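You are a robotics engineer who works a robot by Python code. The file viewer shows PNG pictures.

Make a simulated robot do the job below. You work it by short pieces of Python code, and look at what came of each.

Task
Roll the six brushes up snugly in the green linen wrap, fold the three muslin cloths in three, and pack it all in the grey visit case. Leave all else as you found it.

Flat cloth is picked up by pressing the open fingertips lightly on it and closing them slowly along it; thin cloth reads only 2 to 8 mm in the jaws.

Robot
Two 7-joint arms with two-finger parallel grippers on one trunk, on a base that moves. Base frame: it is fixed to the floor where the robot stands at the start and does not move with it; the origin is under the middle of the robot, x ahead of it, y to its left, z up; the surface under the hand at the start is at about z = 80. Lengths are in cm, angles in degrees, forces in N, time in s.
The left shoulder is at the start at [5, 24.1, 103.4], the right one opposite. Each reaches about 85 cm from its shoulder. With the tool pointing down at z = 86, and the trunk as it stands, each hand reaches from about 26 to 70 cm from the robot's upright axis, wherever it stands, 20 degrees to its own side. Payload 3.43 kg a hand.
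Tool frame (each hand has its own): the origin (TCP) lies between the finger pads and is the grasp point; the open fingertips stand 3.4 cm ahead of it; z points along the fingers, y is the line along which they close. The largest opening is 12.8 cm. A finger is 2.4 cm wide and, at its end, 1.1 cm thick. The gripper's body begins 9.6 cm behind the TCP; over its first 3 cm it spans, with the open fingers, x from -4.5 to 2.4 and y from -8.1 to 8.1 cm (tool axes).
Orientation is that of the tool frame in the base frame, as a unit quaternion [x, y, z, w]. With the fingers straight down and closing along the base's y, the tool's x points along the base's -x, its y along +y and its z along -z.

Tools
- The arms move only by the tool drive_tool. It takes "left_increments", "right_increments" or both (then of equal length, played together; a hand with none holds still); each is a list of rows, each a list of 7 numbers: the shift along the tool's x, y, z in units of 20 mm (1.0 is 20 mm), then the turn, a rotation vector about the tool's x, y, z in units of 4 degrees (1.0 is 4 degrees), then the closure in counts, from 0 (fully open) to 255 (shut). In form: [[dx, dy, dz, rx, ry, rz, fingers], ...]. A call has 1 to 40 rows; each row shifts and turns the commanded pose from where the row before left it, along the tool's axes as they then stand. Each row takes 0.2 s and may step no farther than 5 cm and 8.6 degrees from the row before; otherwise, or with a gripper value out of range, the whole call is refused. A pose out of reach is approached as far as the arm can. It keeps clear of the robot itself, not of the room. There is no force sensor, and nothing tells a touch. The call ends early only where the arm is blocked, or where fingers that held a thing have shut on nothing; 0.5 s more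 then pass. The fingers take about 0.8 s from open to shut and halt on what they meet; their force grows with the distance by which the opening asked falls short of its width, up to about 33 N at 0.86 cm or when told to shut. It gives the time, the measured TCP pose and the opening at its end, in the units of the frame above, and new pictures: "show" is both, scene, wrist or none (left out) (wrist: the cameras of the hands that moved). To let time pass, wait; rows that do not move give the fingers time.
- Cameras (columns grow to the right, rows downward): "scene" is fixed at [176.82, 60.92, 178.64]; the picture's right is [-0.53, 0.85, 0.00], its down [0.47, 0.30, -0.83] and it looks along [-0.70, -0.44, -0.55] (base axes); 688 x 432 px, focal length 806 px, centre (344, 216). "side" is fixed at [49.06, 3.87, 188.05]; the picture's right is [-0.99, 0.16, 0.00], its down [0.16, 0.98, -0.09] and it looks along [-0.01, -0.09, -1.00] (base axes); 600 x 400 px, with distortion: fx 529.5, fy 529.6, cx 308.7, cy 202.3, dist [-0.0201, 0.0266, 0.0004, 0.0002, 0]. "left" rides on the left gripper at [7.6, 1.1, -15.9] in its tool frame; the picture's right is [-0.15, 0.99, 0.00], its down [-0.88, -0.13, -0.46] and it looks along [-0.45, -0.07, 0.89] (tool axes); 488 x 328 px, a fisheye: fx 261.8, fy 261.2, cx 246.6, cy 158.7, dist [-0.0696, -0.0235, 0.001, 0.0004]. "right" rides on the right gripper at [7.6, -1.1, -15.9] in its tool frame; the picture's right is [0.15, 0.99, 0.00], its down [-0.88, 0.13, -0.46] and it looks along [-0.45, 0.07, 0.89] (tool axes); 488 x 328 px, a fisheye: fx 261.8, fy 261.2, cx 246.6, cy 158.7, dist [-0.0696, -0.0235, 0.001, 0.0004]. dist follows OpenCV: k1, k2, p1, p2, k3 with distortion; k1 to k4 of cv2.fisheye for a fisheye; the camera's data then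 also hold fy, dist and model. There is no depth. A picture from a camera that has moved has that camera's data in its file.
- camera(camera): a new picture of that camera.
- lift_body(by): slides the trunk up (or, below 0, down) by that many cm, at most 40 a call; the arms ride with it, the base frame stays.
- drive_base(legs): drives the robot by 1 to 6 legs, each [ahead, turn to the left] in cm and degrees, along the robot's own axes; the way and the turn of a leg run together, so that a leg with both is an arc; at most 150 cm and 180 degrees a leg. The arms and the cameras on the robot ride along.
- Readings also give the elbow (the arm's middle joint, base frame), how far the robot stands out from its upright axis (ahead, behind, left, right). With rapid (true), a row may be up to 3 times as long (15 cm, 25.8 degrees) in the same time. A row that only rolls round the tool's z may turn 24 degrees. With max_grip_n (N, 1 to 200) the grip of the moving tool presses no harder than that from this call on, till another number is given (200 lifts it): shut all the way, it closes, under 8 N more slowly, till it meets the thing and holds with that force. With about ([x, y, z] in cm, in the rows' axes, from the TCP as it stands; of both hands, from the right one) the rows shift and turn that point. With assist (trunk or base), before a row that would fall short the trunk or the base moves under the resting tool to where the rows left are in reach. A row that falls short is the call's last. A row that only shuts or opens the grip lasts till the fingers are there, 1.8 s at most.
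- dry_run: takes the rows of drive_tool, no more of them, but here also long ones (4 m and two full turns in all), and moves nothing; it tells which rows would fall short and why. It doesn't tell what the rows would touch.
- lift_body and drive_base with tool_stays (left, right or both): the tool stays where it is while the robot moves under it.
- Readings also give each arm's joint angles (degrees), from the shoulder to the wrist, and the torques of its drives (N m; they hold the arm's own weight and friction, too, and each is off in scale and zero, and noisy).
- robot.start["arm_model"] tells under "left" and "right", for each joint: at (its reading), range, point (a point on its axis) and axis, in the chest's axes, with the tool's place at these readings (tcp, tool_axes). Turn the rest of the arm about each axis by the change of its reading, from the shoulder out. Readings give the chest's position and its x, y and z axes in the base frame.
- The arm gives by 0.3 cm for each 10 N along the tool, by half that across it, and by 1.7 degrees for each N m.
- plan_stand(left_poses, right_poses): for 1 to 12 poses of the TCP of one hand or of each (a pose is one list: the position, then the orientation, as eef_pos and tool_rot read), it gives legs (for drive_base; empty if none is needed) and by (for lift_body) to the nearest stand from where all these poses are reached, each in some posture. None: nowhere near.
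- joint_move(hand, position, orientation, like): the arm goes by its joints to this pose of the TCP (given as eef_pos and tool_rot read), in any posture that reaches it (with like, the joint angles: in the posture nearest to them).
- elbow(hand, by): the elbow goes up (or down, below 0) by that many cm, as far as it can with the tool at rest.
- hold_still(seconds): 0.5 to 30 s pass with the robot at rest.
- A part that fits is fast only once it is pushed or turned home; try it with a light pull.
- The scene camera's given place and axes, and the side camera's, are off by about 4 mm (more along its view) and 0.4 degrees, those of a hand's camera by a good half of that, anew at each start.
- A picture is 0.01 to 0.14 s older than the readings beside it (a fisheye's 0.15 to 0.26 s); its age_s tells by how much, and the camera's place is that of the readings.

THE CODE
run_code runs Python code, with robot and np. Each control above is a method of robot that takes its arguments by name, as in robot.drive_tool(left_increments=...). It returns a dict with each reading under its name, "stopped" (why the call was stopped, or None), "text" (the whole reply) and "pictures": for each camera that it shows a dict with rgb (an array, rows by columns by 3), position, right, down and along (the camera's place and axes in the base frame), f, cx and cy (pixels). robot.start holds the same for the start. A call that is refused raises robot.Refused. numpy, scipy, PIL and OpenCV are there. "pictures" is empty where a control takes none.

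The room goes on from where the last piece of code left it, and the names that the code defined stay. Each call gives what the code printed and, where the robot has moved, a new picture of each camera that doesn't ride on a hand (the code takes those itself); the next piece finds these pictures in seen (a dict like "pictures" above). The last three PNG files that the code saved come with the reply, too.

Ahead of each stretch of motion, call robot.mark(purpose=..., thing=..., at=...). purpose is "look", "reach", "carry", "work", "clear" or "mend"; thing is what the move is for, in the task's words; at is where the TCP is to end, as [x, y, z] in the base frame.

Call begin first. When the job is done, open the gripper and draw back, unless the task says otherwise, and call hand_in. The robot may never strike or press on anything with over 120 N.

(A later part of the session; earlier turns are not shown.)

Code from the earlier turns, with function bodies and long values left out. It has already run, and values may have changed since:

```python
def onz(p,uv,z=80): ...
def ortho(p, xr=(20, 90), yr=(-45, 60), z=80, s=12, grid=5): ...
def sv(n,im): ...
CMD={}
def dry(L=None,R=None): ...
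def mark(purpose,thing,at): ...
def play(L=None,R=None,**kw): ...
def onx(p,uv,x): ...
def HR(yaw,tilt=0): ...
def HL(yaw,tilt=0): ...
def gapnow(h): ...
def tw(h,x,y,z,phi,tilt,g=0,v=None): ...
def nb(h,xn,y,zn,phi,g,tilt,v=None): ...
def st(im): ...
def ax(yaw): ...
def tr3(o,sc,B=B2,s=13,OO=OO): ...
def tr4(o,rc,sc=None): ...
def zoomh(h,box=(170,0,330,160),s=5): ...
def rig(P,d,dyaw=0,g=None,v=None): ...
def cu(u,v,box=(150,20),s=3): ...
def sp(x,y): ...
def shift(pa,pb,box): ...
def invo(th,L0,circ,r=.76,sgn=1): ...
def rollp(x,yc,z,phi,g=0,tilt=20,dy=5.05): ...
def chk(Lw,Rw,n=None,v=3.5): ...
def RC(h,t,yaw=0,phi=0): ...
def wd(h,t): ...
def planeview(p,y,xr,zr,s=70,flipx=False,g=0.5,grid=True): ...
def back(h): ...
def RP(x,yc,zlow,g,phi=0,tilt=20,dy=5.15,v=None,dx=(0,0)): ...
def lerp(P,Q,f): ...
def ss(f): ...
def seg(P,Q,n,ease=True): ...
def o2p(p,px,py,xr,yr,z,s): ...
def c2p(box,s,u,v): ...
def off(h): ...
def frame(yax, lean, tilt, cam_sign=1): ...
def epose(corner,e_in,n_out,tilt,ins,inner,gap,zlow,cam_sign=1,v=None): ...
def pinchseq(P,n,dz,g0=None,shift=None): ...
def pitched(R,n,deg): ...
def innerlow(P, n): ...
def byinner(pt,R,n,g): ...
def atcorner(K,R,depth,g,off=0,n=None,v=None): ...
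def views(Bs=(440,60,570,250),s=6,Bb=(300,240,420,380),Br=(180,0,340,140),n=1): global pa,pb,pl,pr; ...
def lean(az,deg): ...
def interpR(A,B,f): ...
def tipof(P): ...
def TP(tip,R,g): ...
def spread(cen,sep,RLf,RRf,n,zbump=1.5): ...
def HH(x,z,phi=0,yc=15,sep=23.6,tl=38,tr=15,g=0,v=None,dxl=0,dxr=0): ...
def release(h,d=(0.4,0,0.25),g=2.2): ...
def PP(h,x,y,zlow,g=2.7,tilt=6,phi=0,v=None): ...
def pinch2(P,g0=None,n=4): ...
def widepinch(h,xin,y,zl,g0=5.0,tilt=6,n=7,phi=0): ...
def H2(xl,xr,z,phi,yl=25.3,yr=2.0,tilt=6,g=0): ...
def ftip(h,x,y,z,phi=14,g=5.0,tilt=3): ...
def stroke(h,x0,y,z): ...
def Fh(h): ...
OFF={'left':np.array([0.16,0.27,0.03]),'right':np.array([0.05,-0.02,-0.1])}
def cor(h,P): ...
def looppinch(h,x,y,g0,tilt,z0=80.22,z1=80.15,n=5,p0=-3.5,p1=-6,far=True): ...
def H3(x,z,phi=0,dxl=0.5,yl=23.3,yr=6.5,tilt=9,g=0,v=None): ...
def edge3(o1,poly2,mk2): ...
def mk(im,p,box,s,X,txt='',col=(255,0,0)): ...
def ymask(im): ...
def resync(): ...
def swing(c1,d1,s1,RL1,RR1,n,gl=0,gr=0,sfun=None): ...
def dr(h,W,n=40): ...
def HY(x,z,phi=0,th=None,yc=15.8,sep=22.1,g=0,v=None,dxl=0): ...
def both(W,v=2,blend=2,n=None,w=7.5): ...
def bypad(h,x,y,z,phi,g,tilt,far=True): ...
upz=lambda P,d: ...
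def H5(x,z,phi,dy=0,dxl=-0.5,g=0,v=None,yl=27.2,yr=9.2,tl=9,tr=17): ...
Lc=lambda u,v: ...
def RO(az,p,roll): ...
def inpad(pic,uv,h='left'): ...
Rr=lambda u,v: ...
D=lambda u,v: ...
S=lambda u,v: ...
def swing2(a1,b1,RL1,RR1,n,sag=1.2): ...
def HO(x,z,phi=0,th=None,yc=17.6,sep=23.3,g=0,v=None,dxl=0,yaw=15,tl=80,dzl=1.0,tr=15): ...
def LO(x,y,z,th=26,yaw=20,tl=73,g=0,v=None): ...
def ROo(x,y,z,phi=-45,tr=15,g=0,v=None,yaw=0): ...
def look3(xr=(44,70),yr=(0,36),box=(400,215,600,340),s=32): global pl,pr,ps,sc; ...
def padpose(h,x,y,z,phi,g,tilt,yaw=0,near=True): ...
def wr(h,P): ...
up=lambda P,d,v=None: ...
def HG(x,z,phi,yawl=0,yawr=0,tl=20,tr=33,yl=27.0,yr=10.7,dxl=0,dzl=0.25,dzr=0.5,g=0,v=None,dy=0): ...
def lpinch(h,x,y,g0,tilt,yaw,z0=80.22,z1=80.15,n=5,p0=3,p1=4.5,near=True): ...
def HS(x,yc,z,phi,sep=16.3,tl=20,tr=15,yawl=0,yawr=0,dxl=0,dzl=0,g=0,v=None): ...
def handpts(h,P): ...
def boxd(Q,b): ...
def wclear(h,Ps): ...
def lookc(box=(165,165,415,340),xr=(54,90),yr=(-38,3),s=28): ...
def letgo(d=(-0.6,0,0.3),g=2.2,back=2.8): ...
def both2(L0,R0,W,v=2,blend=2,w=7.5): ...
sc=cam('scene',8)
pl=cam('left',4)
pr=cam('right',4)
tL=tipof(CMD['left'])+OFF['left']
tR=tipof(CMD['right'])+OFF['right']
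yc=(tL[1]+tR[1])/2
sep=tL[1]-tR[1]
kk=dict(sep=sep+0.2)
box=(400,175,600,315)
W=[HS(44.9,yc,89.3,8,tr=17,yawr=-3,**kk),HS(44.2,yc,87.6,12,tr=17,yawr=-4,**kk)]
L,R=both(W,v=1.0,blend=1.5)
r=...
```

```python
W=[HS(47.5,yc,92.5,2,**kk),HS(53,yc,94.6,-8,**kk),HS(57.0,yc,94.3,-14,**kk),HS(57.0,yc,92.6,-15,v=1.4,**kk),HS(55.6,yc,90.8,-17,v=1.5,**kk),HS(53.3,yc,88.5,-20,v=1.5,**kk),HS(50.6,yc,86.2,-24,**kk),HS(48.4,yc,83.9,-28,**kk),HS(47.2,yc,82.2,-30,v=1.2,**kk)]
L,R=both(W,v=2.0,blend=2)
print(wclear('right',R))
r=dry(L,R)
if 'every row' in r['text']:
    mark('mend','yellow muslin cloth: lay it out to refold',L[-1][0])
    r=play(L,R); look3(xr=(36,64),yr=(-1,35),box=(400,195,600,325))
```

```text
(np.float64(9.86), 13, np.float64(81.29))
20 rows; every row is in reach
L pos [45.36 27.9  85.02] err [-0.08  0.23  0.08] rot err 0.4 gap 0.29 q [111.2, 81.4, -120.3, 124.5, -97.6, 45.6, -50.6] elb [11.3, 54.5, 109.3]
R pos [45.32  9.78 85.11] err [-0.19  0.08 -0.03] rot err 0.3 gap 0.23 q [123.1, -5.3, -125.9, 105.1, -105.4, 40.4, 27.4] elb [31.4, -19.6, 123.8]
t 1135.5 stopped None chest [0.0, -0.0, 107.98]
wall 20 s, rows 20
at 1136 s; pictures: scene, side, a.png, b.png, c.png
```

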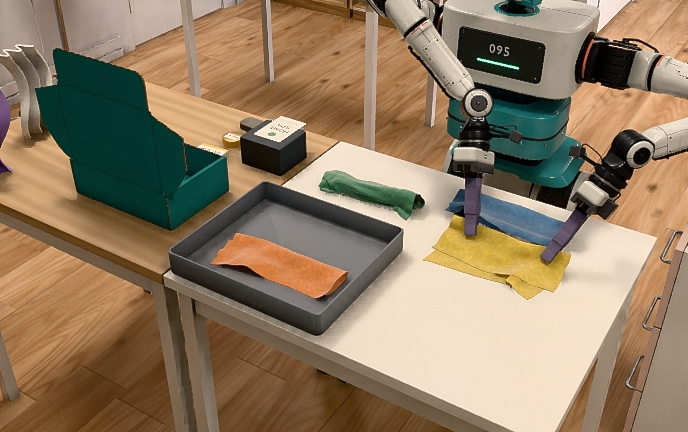

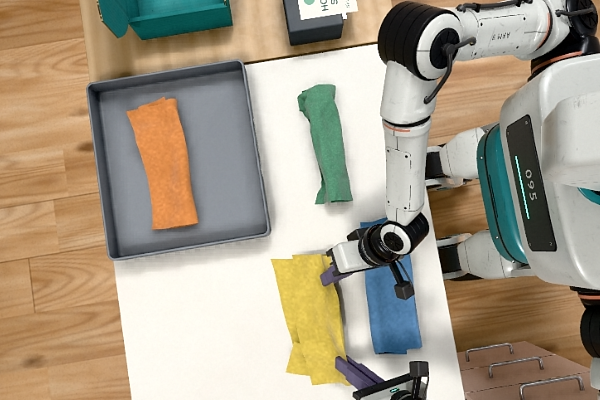

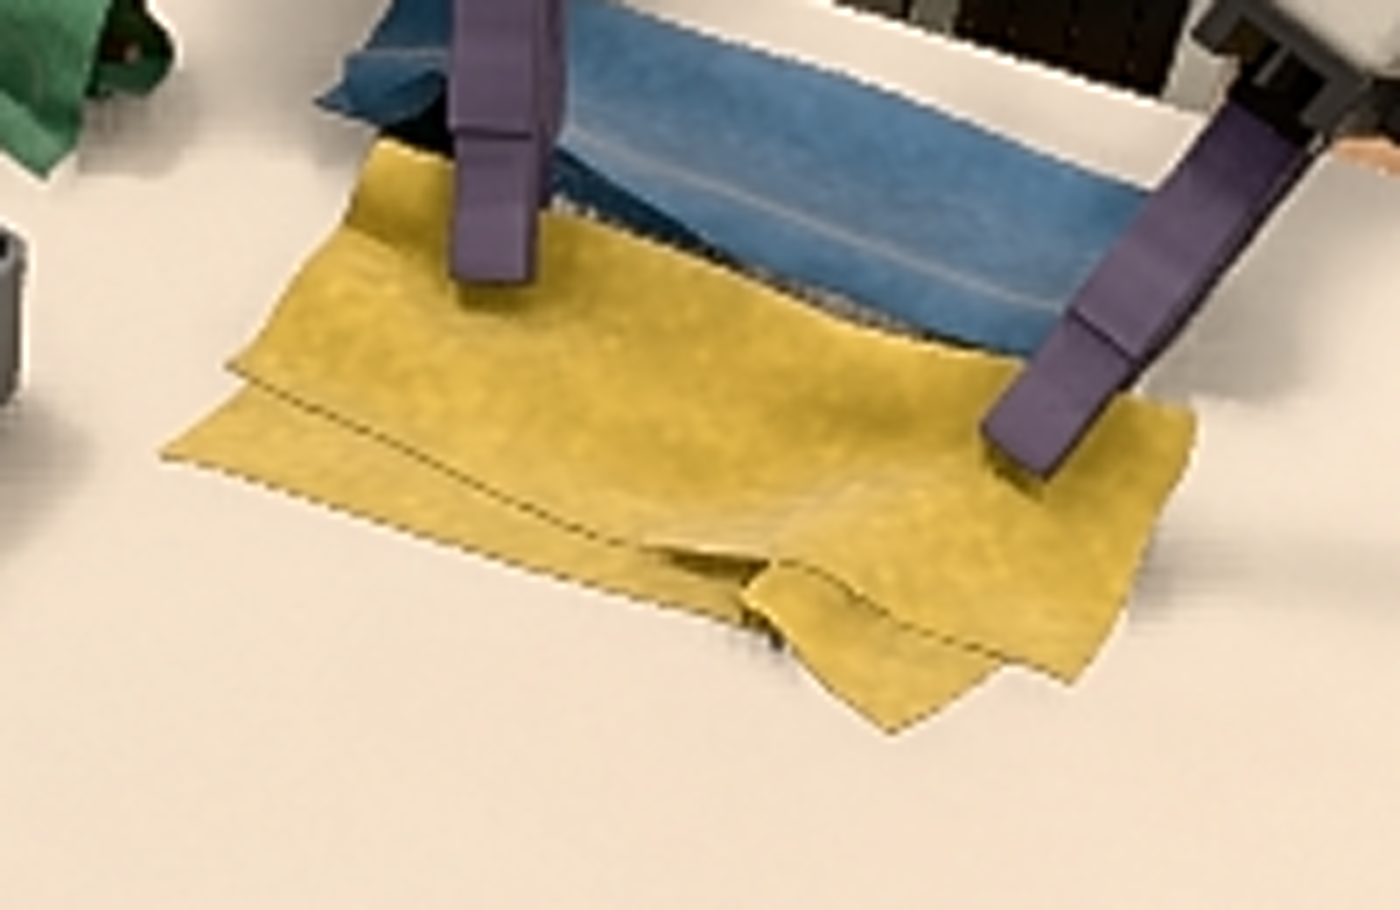

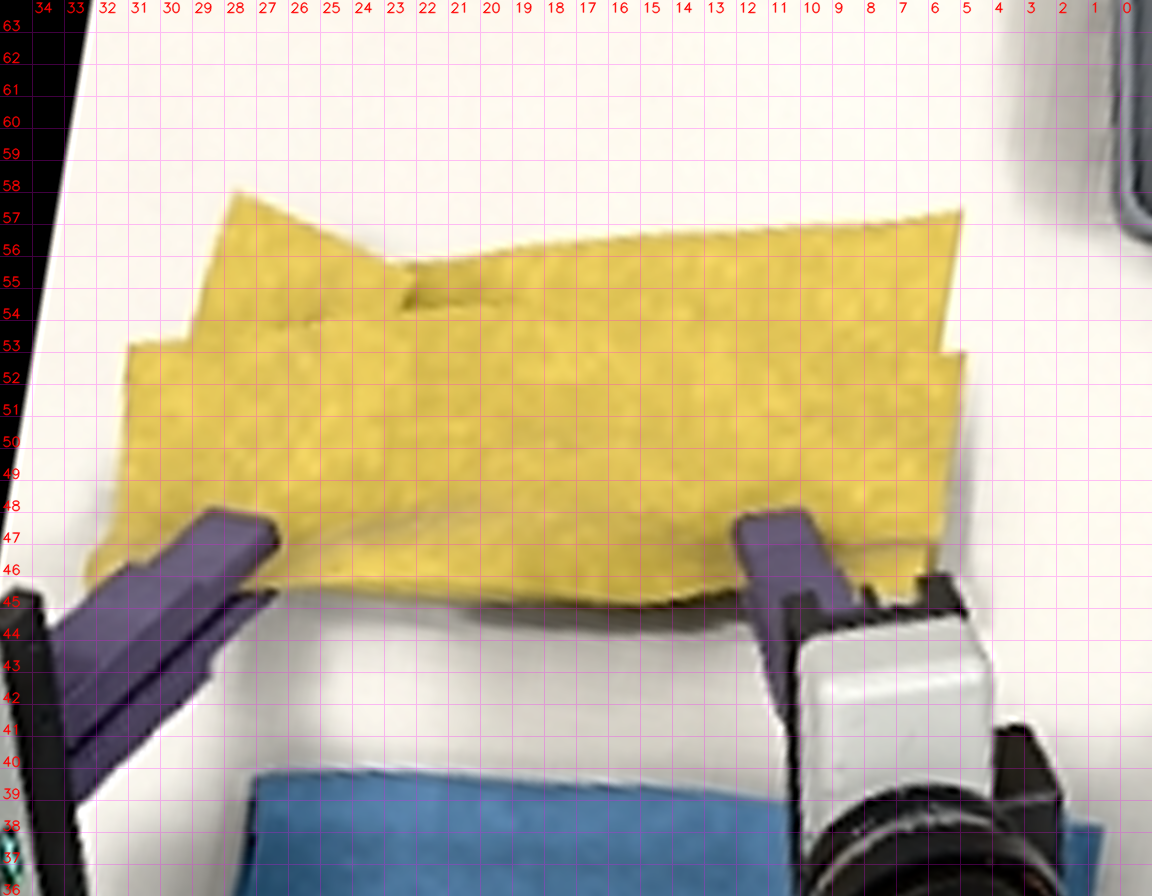

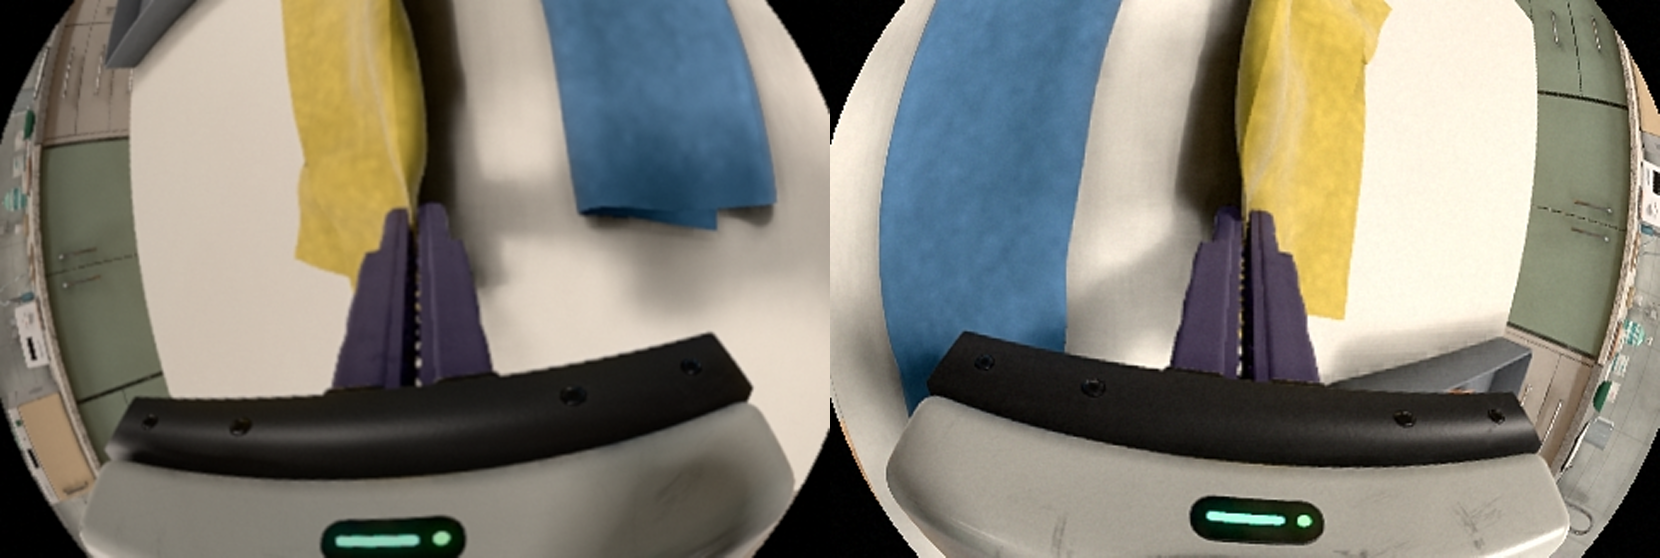

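```python
L,R,w0=letgo(d=(-0.6,0,0.25),back=3.2)
W=[w0,HS(47.5,yc,86.3,-12,g=4.0,sep=16.4),HS(51.3,yc,84.0,-1,g=5.4,sep=16.4)]
l,r_=both2(L[-1],R[-1],W,v=1.7,blend=2); L+=l; R+=r_
r=dry(L,R)
if 'every row' in r['text']:
    mark('mend','yellow muslin cloth: shorten the flap',L[-1][0])
    r=play(L,R); look3(xr=(36,64),yr=(-1,35),box=(400,195,600,325))
    kw=dict(xr=(38,62),yr=(0,35),z=80.4,s=26,grid=1)
    sv('c.png',np.vstack([ortho(pl,**kw),ortho(pr,**kw)]))
```

```text
15 rows; every row is in reach
L pos [51.05 28.   87.2 ] err [-0.03  0.24  0.04] rot err 0.5 gap 5.29 q [109.2, 54.6, -115.9, 85.9, -59.7, 71.5, -67.0] elb [23.6, 48.3, 113.7]
R pos [51.03  9.67 87.32] err [-0.16  0.06 -0.06] rot err 0.2 gap 5.23 q [105.2, -1.2, -110.6, 65.7, -60.1, 64.5, -30.6] elb [35.0, -21.6, 115.5]
t 1139.1 stopped None chest [0.0, -0.0, 108.07]
wall 9 s, rows 15
at 1139 s; pictures: scene, side, a.png, b.png, c.png
```

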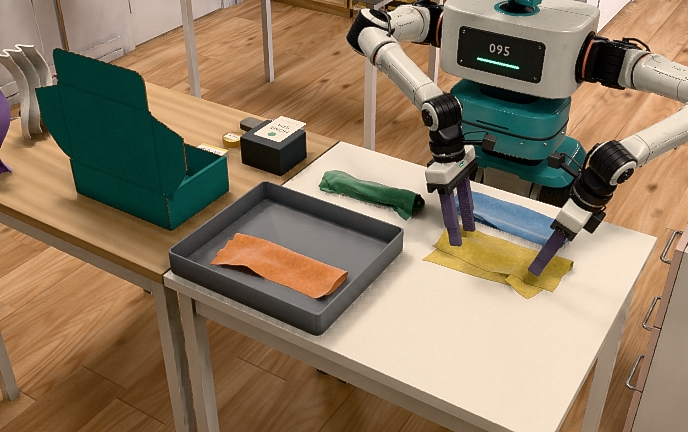

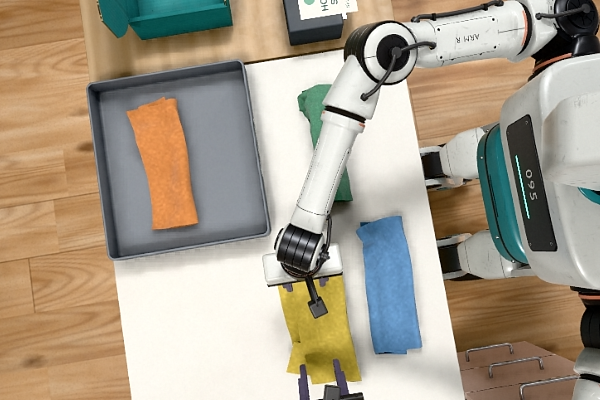

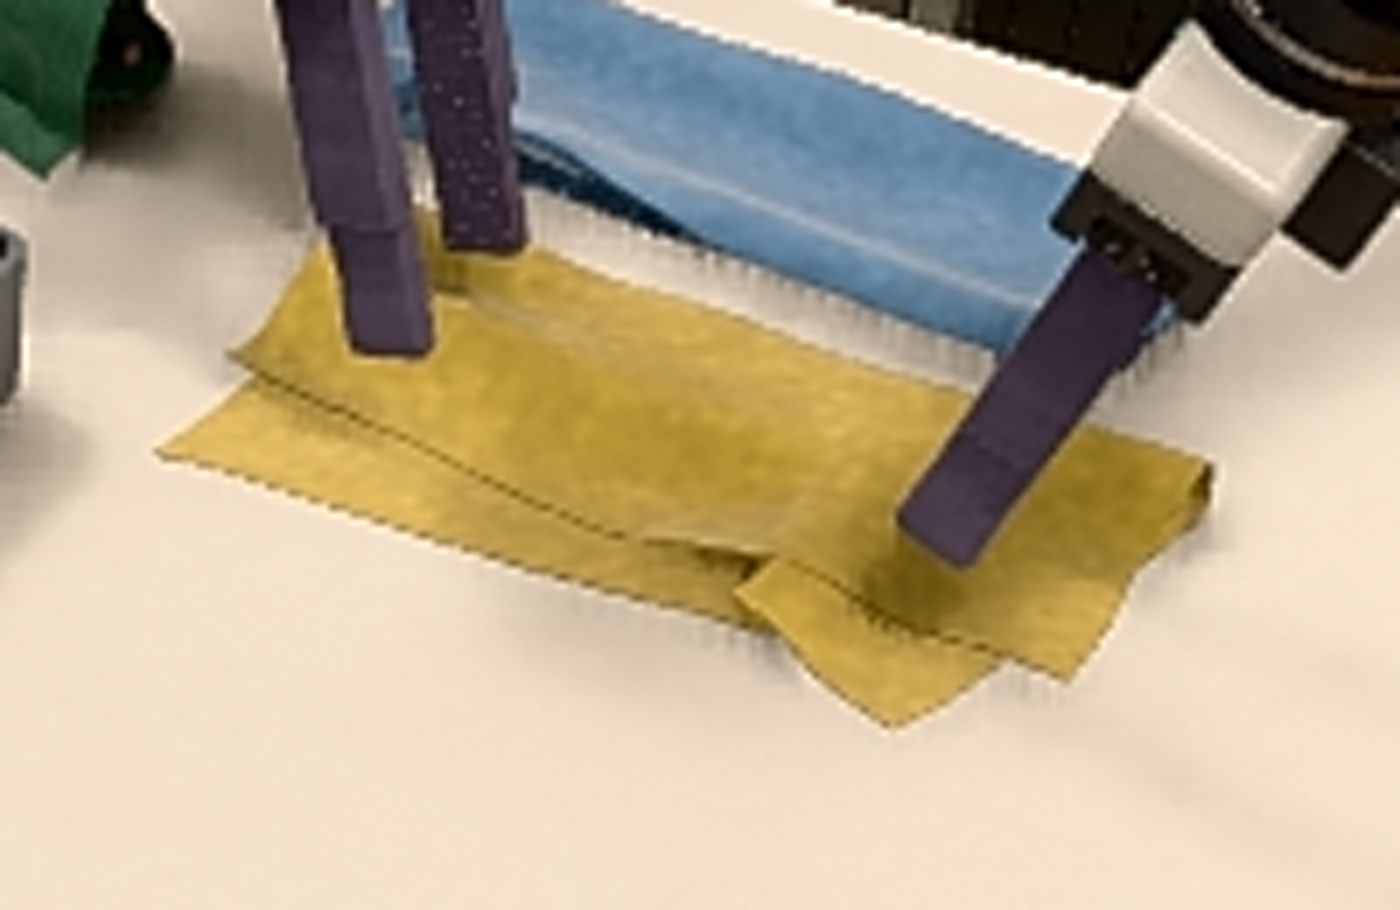

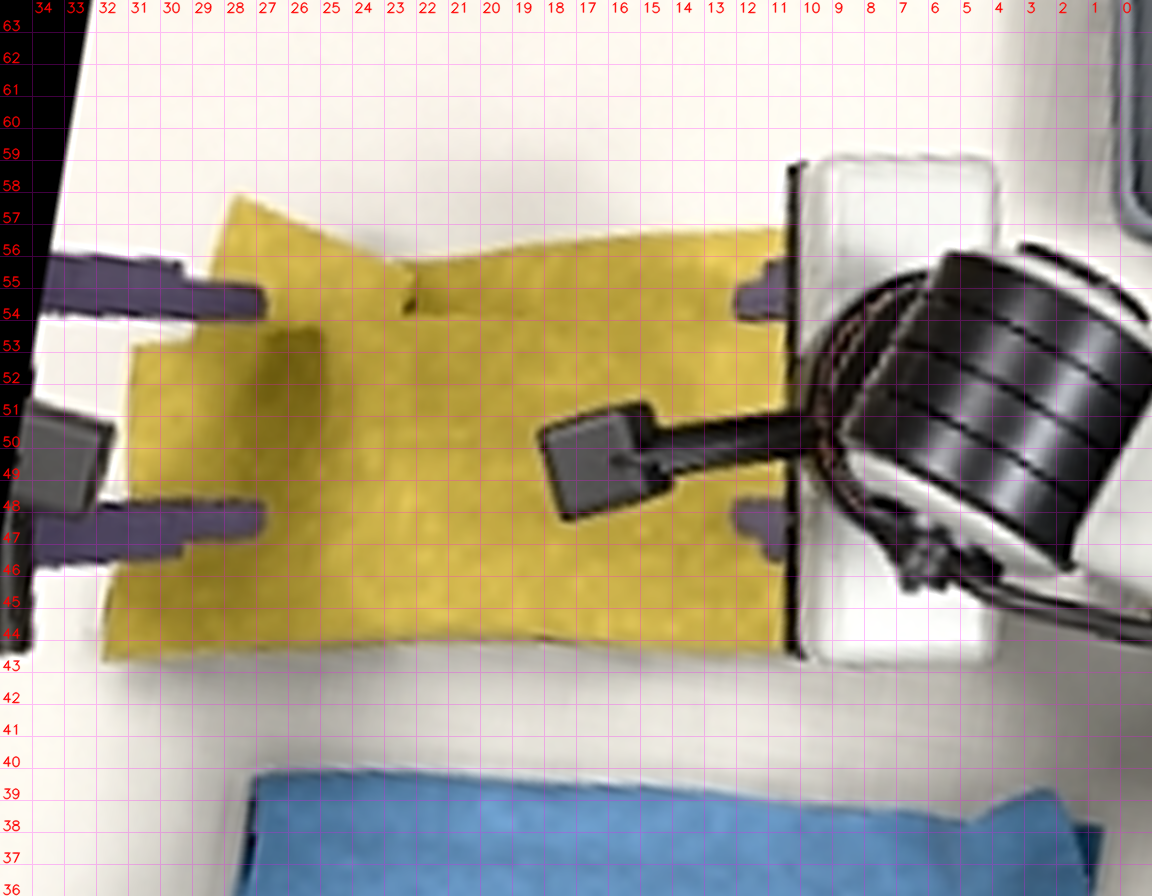

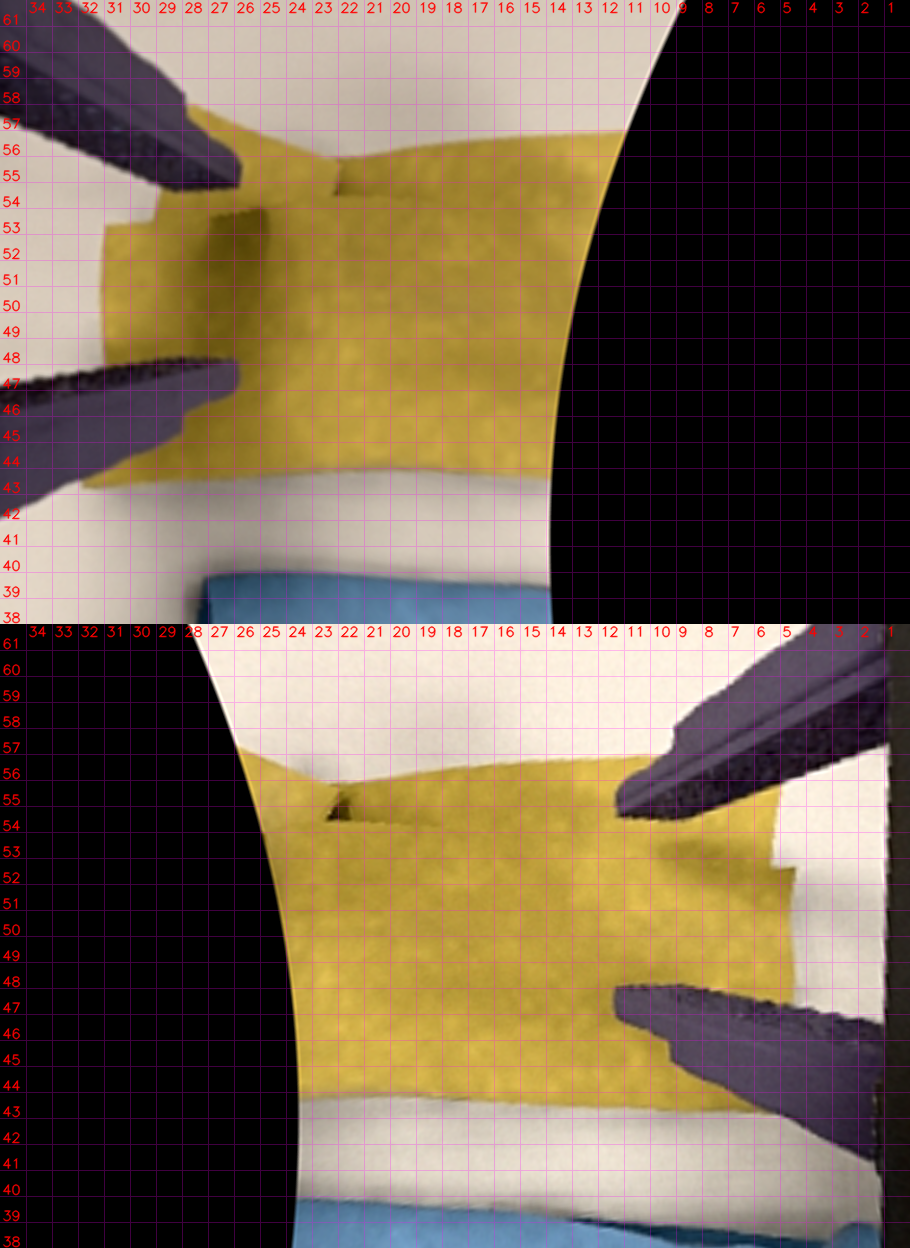

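```python
def spread(h,xf,y,tilt,g0,g1,n,zf=80.05,zn=80.2):
    out=[]
    for g in np.linspace(g0,g1,n+1):
        ph=np.degrees(np.arcsin((zn-zf)/g))
        out.append(padpose(h,xf,y,zf,ph,g,tilt,0,near=False))
    return out
SL=spread('left',54.7,27.2,17,5.6,9.2,9); SR=spread('right',54.5,9.6,14,5.6,8.9,9)
W=[(up(SL[0],2.2),up(SR[0],2.2)),(up(SL[0],0.6,0.9),up(SR[0],0.6,0.9))]
L,R=both(W,v=1.2,blend=1.5)
L+=[up(SL[0],0.2),SL[0]]+SL+[SL[-1]]; R+=[up(SR[0],0.2),SR[0]]+SR+[SR[-1]]
r=dry(L,R)
if 'every row' in r['text']:
    mark('mend','yellow muslin cloth: shorten the flap',L[-1][0])
    r=play(L,R); look3(xr=(36,64),yr=(-1,35),box=(400,195,600,325))
    sv('c.png',np.vstack([ortho(pl,**kw),ortho(pr,**kw)]))
```

```text
18 rows; every row is in reach
L pos [49.98 27.05 83.85] err [-0.02  0.27  0.15] rot err 0.2 gap 9.22 q [108.2, 52.6, -119.4, 88.6, -62.2, 68.3, -63.4] elb [24.5, 47.69, 113.4]
R pos [49.89  9.98 83.8 ] err [-0.17  0.02 -0.01] rot err 0.1 gap 8.86 q [102.0, -2.5, -112.0, 65.7, -61.2, 63.2, -29.6] elb [35.4, -20.9, 113.7]
t 1142.8 stopped None chest [-0.01, -0.01, 107.96]
wall 12 s, rows 18
at 1143 s; pictures: scene, side, a.png, b.png, c.png
```

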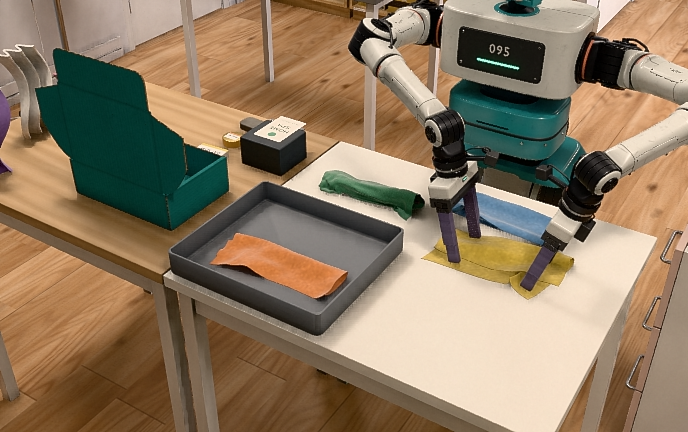

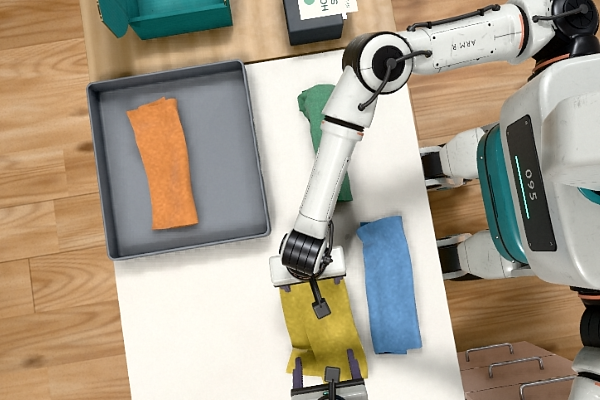

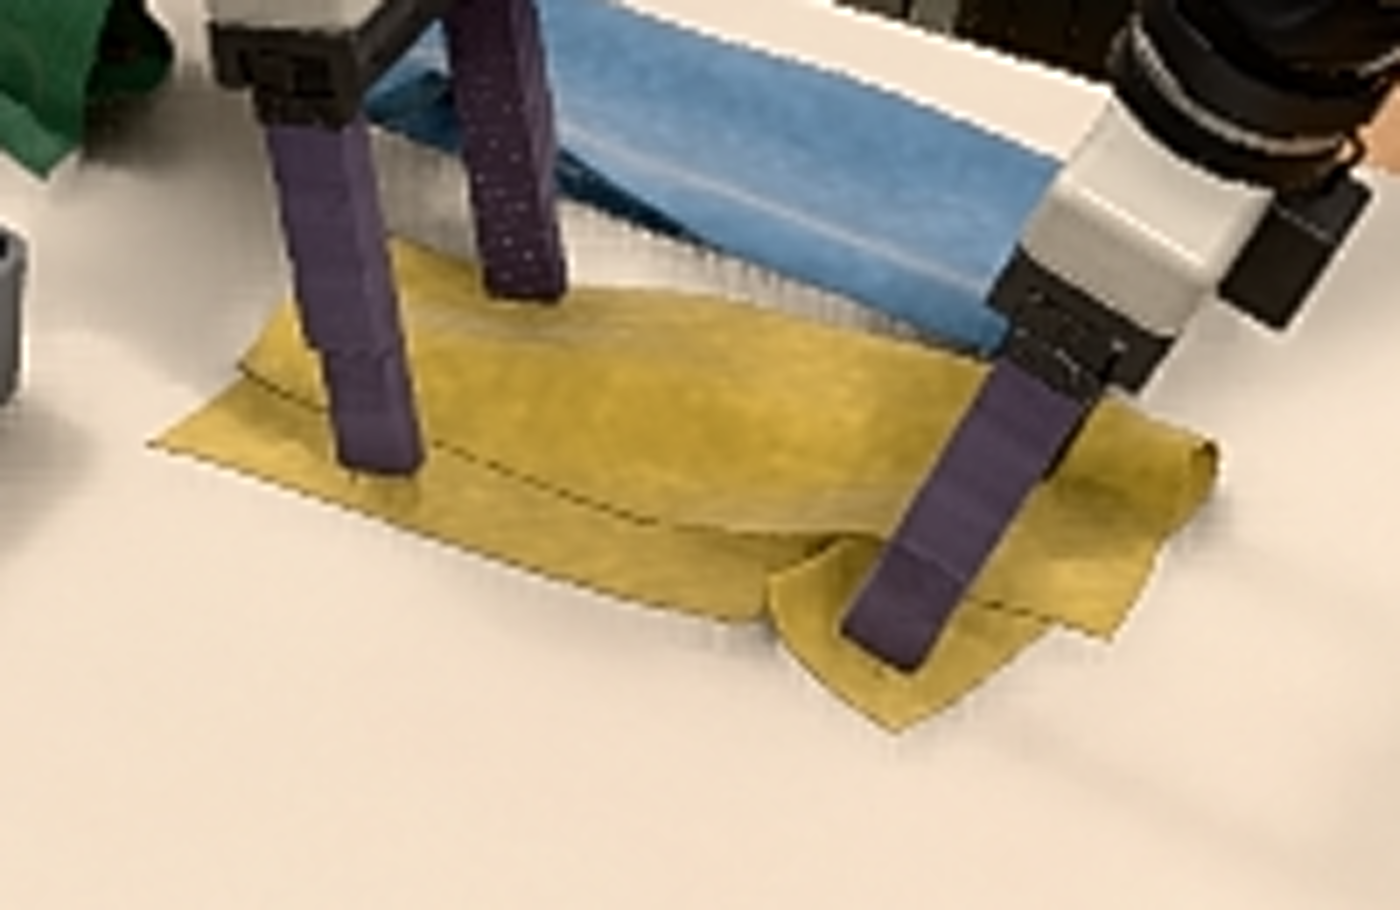

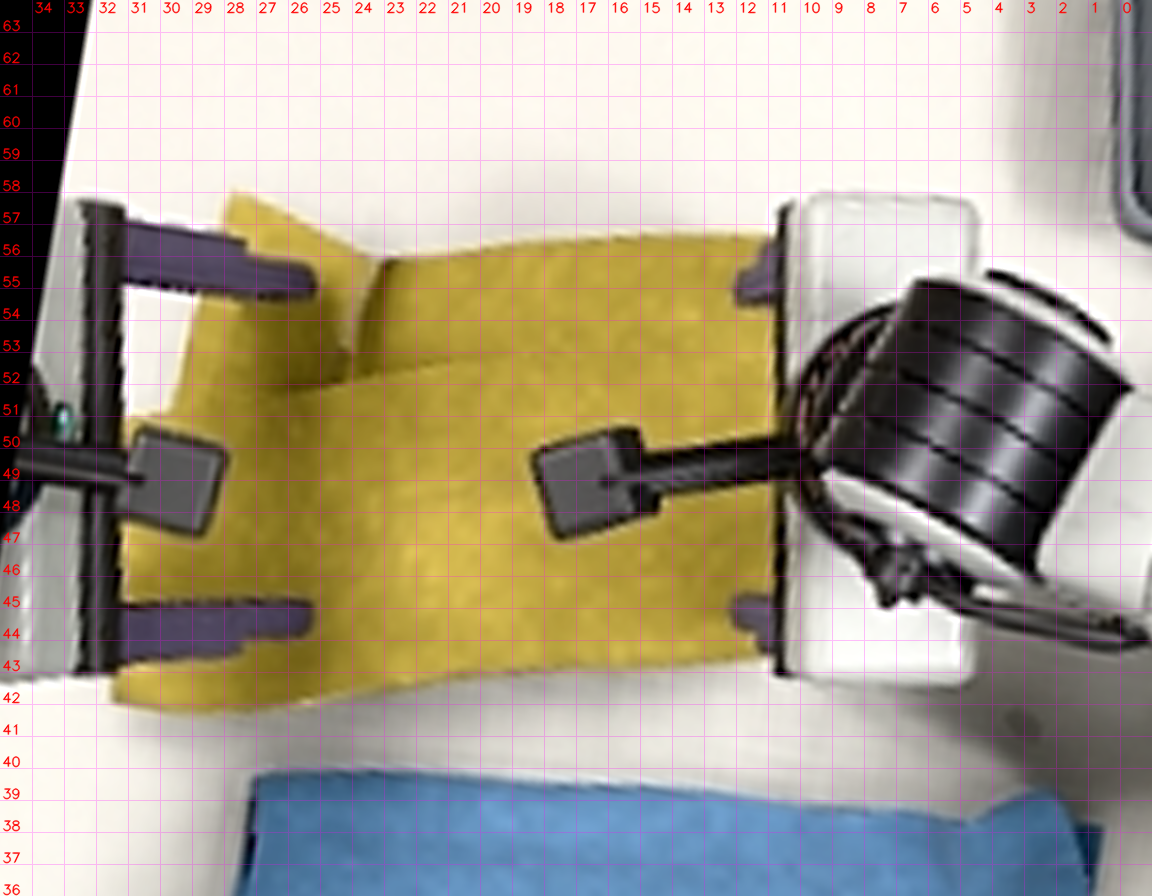

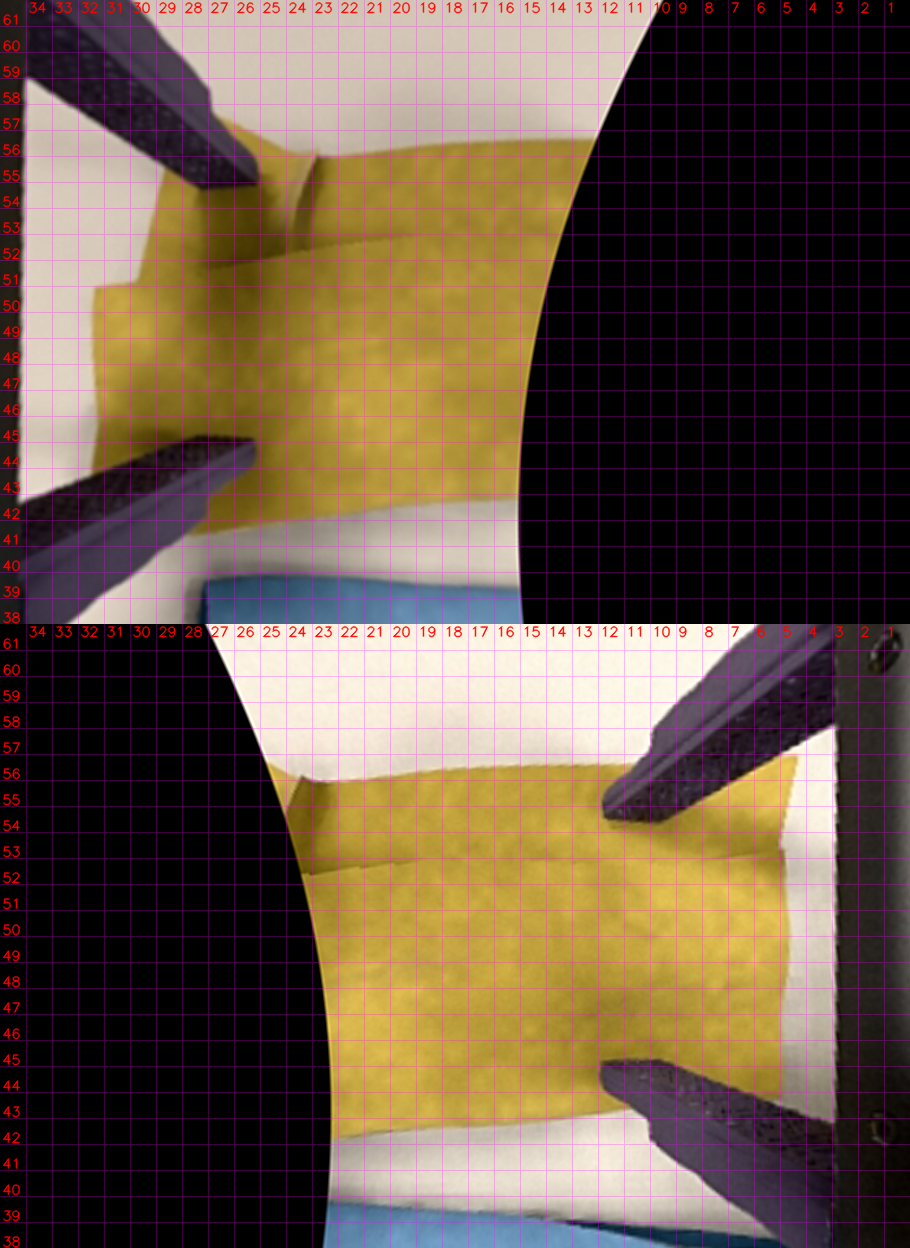

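```python
xn=54.5-8.9
R=[]
for g in np.linspace(8.9,11.7,8):
    R.append(padpose('right',xn,9.6,80.15,np.degrees(np.arcsin(0.17/g)),g,14,0,near=True))
R+=[R[-1]]
r=dry(None,R)
if 'every row' in r['text']:
    mark('mend','yellow muslin cloth: draw out the pleat',R[-1][0])
    r=play(None,R); look3(xr=(36,64),yr=(-1,35),box=(400,195,600,325))
    sv('c.png',np.vstack([ortho(pl,**kw),ortho(pr,**kw)]))
```

```text
9 rows; every row is in reach
L pos [49.95 27.04 83.86] err [-0.05  0.26  0.16] rot err 0.3 gap 9.22 q [108.2, 52.5, -119.4, 88.6, -62.2, 68.3, -63.4] elb [24.5, 47.69, 113.4]
R pos [51.19 10.01 83.74] err [-0.26  0.05 -0.01] rot err 0.4 gap 11.7 q [101.0, -3.5, -111.7, 61.8, -61.1, 64.3, -32.0] elb [35.4, -20.4, 113.1]
t 1144.9 stopped None chest [-0.03, -0.01, 107.96]
wall 8 s, rows 9
at 1145 s; pictures: scene, side, a.png, b.png, c.png
```

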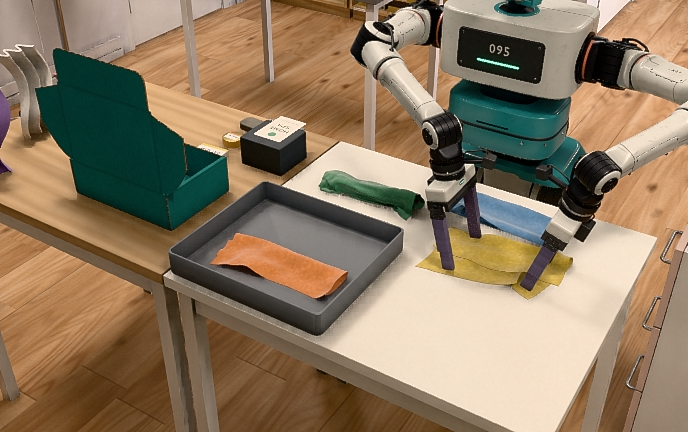

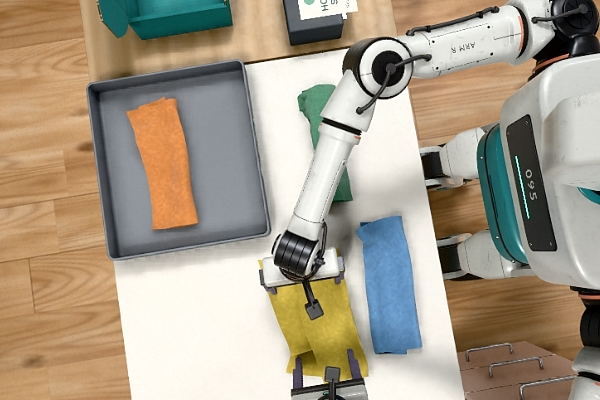

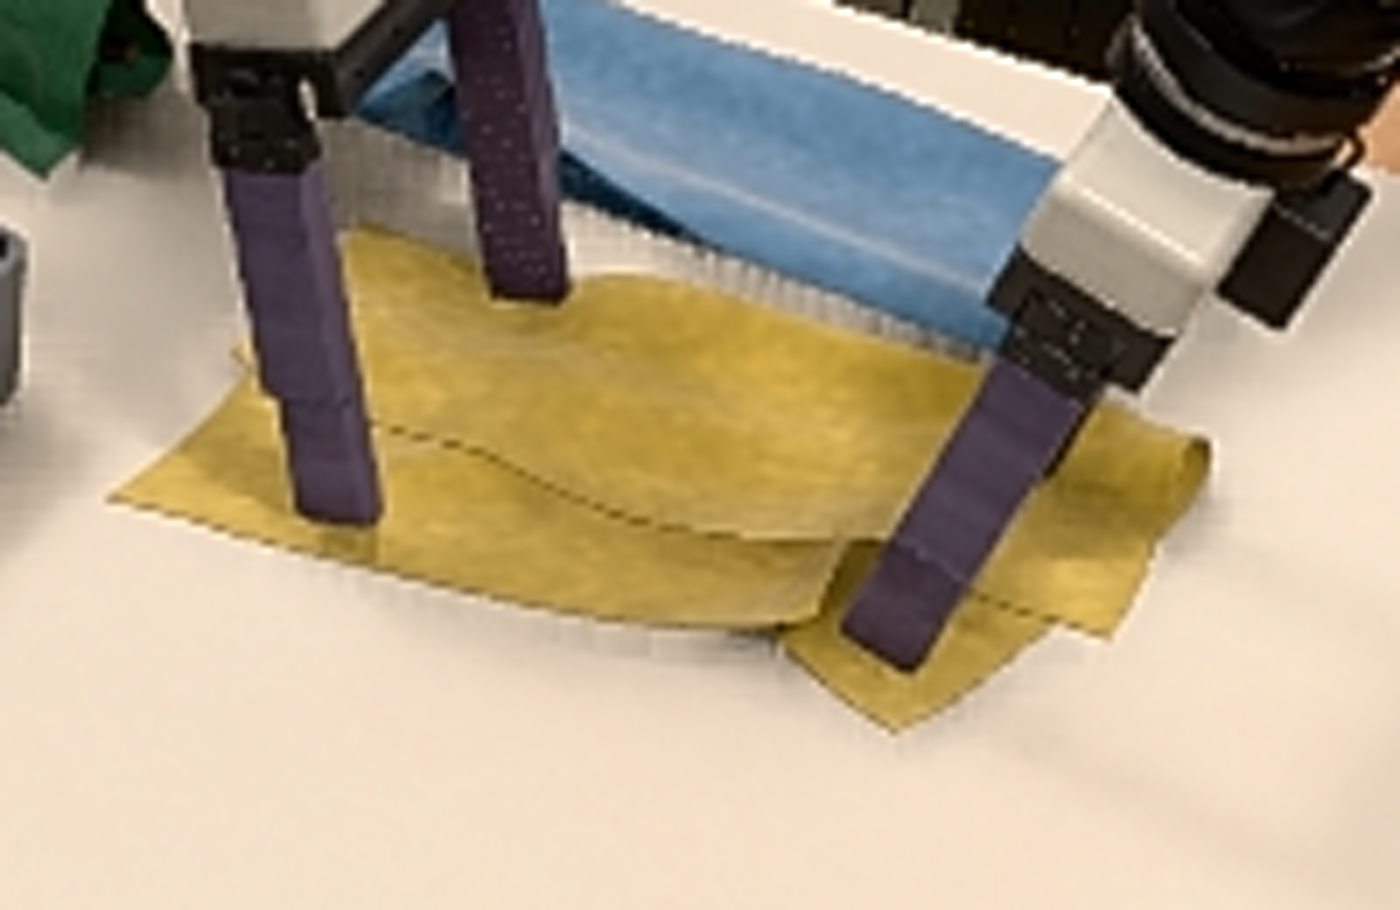

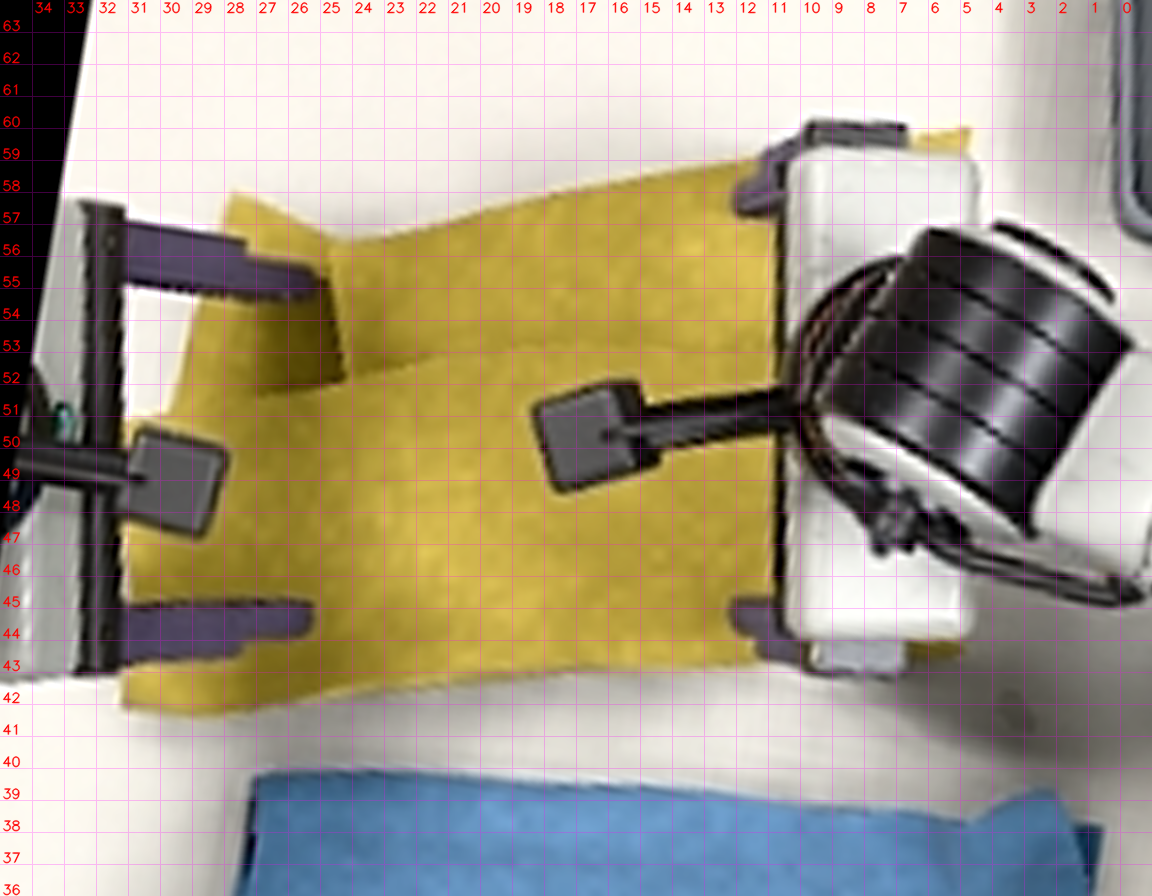

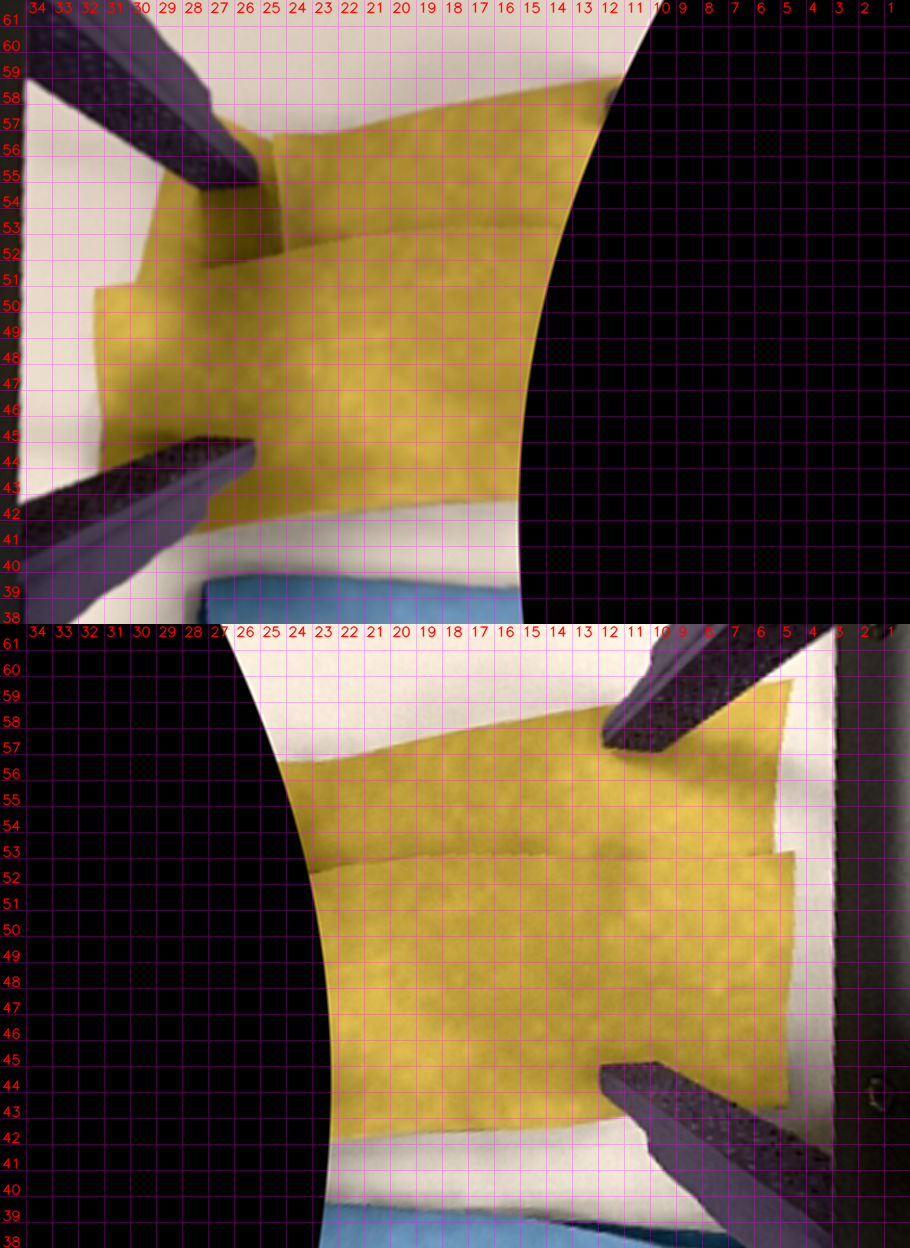

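```python
sh=lambda P,d,v=None:(P[0]+np.array(d,float),P[1],P[2])+((v,) if v else ())
PL0=CMD['left']; PR0=CMD['right']
PLn=lpinch('left',46.5,27.8,4.3,20,0,z0=80.25,z1=80.17,n=6,p0=-3,p1=-4.5,near=False); PRn=lpinch('right',46.6,9.3,4.3,15,0,z0=80.25,z1=80.17,n=6,p0=-3,p1=-4.5,near=False)
L=[sh(PL0,(d,0,0)) for d in(0.35,0.8,1.25,1.4)]; R=[PR0]*4
W=[(sh(L[-1],(0,0,1.6),0.9),sh(PR0,(0,0,1.6),0.9)),(up(PLn[0],3.4),up(PRn[0],3.4)),(up(PLn[0],2.4,1.0),up(PRn[0],2.4,1.0))]
l,r_=both2(L[-1],R[-1],W,v=1.3,blend=1.5); L+=l; R+=r_
r=dry(L+PLn,R+PRn)
if 'every row' in r['text']:
    mark('mend','yellow muslin cloth: take the fold anew',PLn[0][0])
    r=play(L,R); look3(xr=(36,64),yr=(-1,35),box=(400,195,600,325))
    sv('c.png',np.vstack([ortho(pl,**kw),ortho(pr,**kw)]))
```

```text
25 rows; every row is in reach
L pos [43.99 27.82 86.24] err [-0.01  0.25  0.13] rot err 0.4 gap 4.49 q [114.9, 66.8, -119.9, 106.4, -67.1, 67.4, -58.3] elb [18.0, 51.9, 113.0]
R pos [44.02  9.64 86.1 ] err [-0.19  0.04 -0.13] rot err 0.1 gap 4.28 q [111.6, 2.2, -114.4, 87.4, -64.8, 54.1, -14.8] elb [34.2, -23.5, 118.7]
t 1148.3 stopped None chest [0.01, -0.0, 108.04]
wall 8 s, rows 15
at 1148 s; pictures: scene, side, a.png, b.png, c.png
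```

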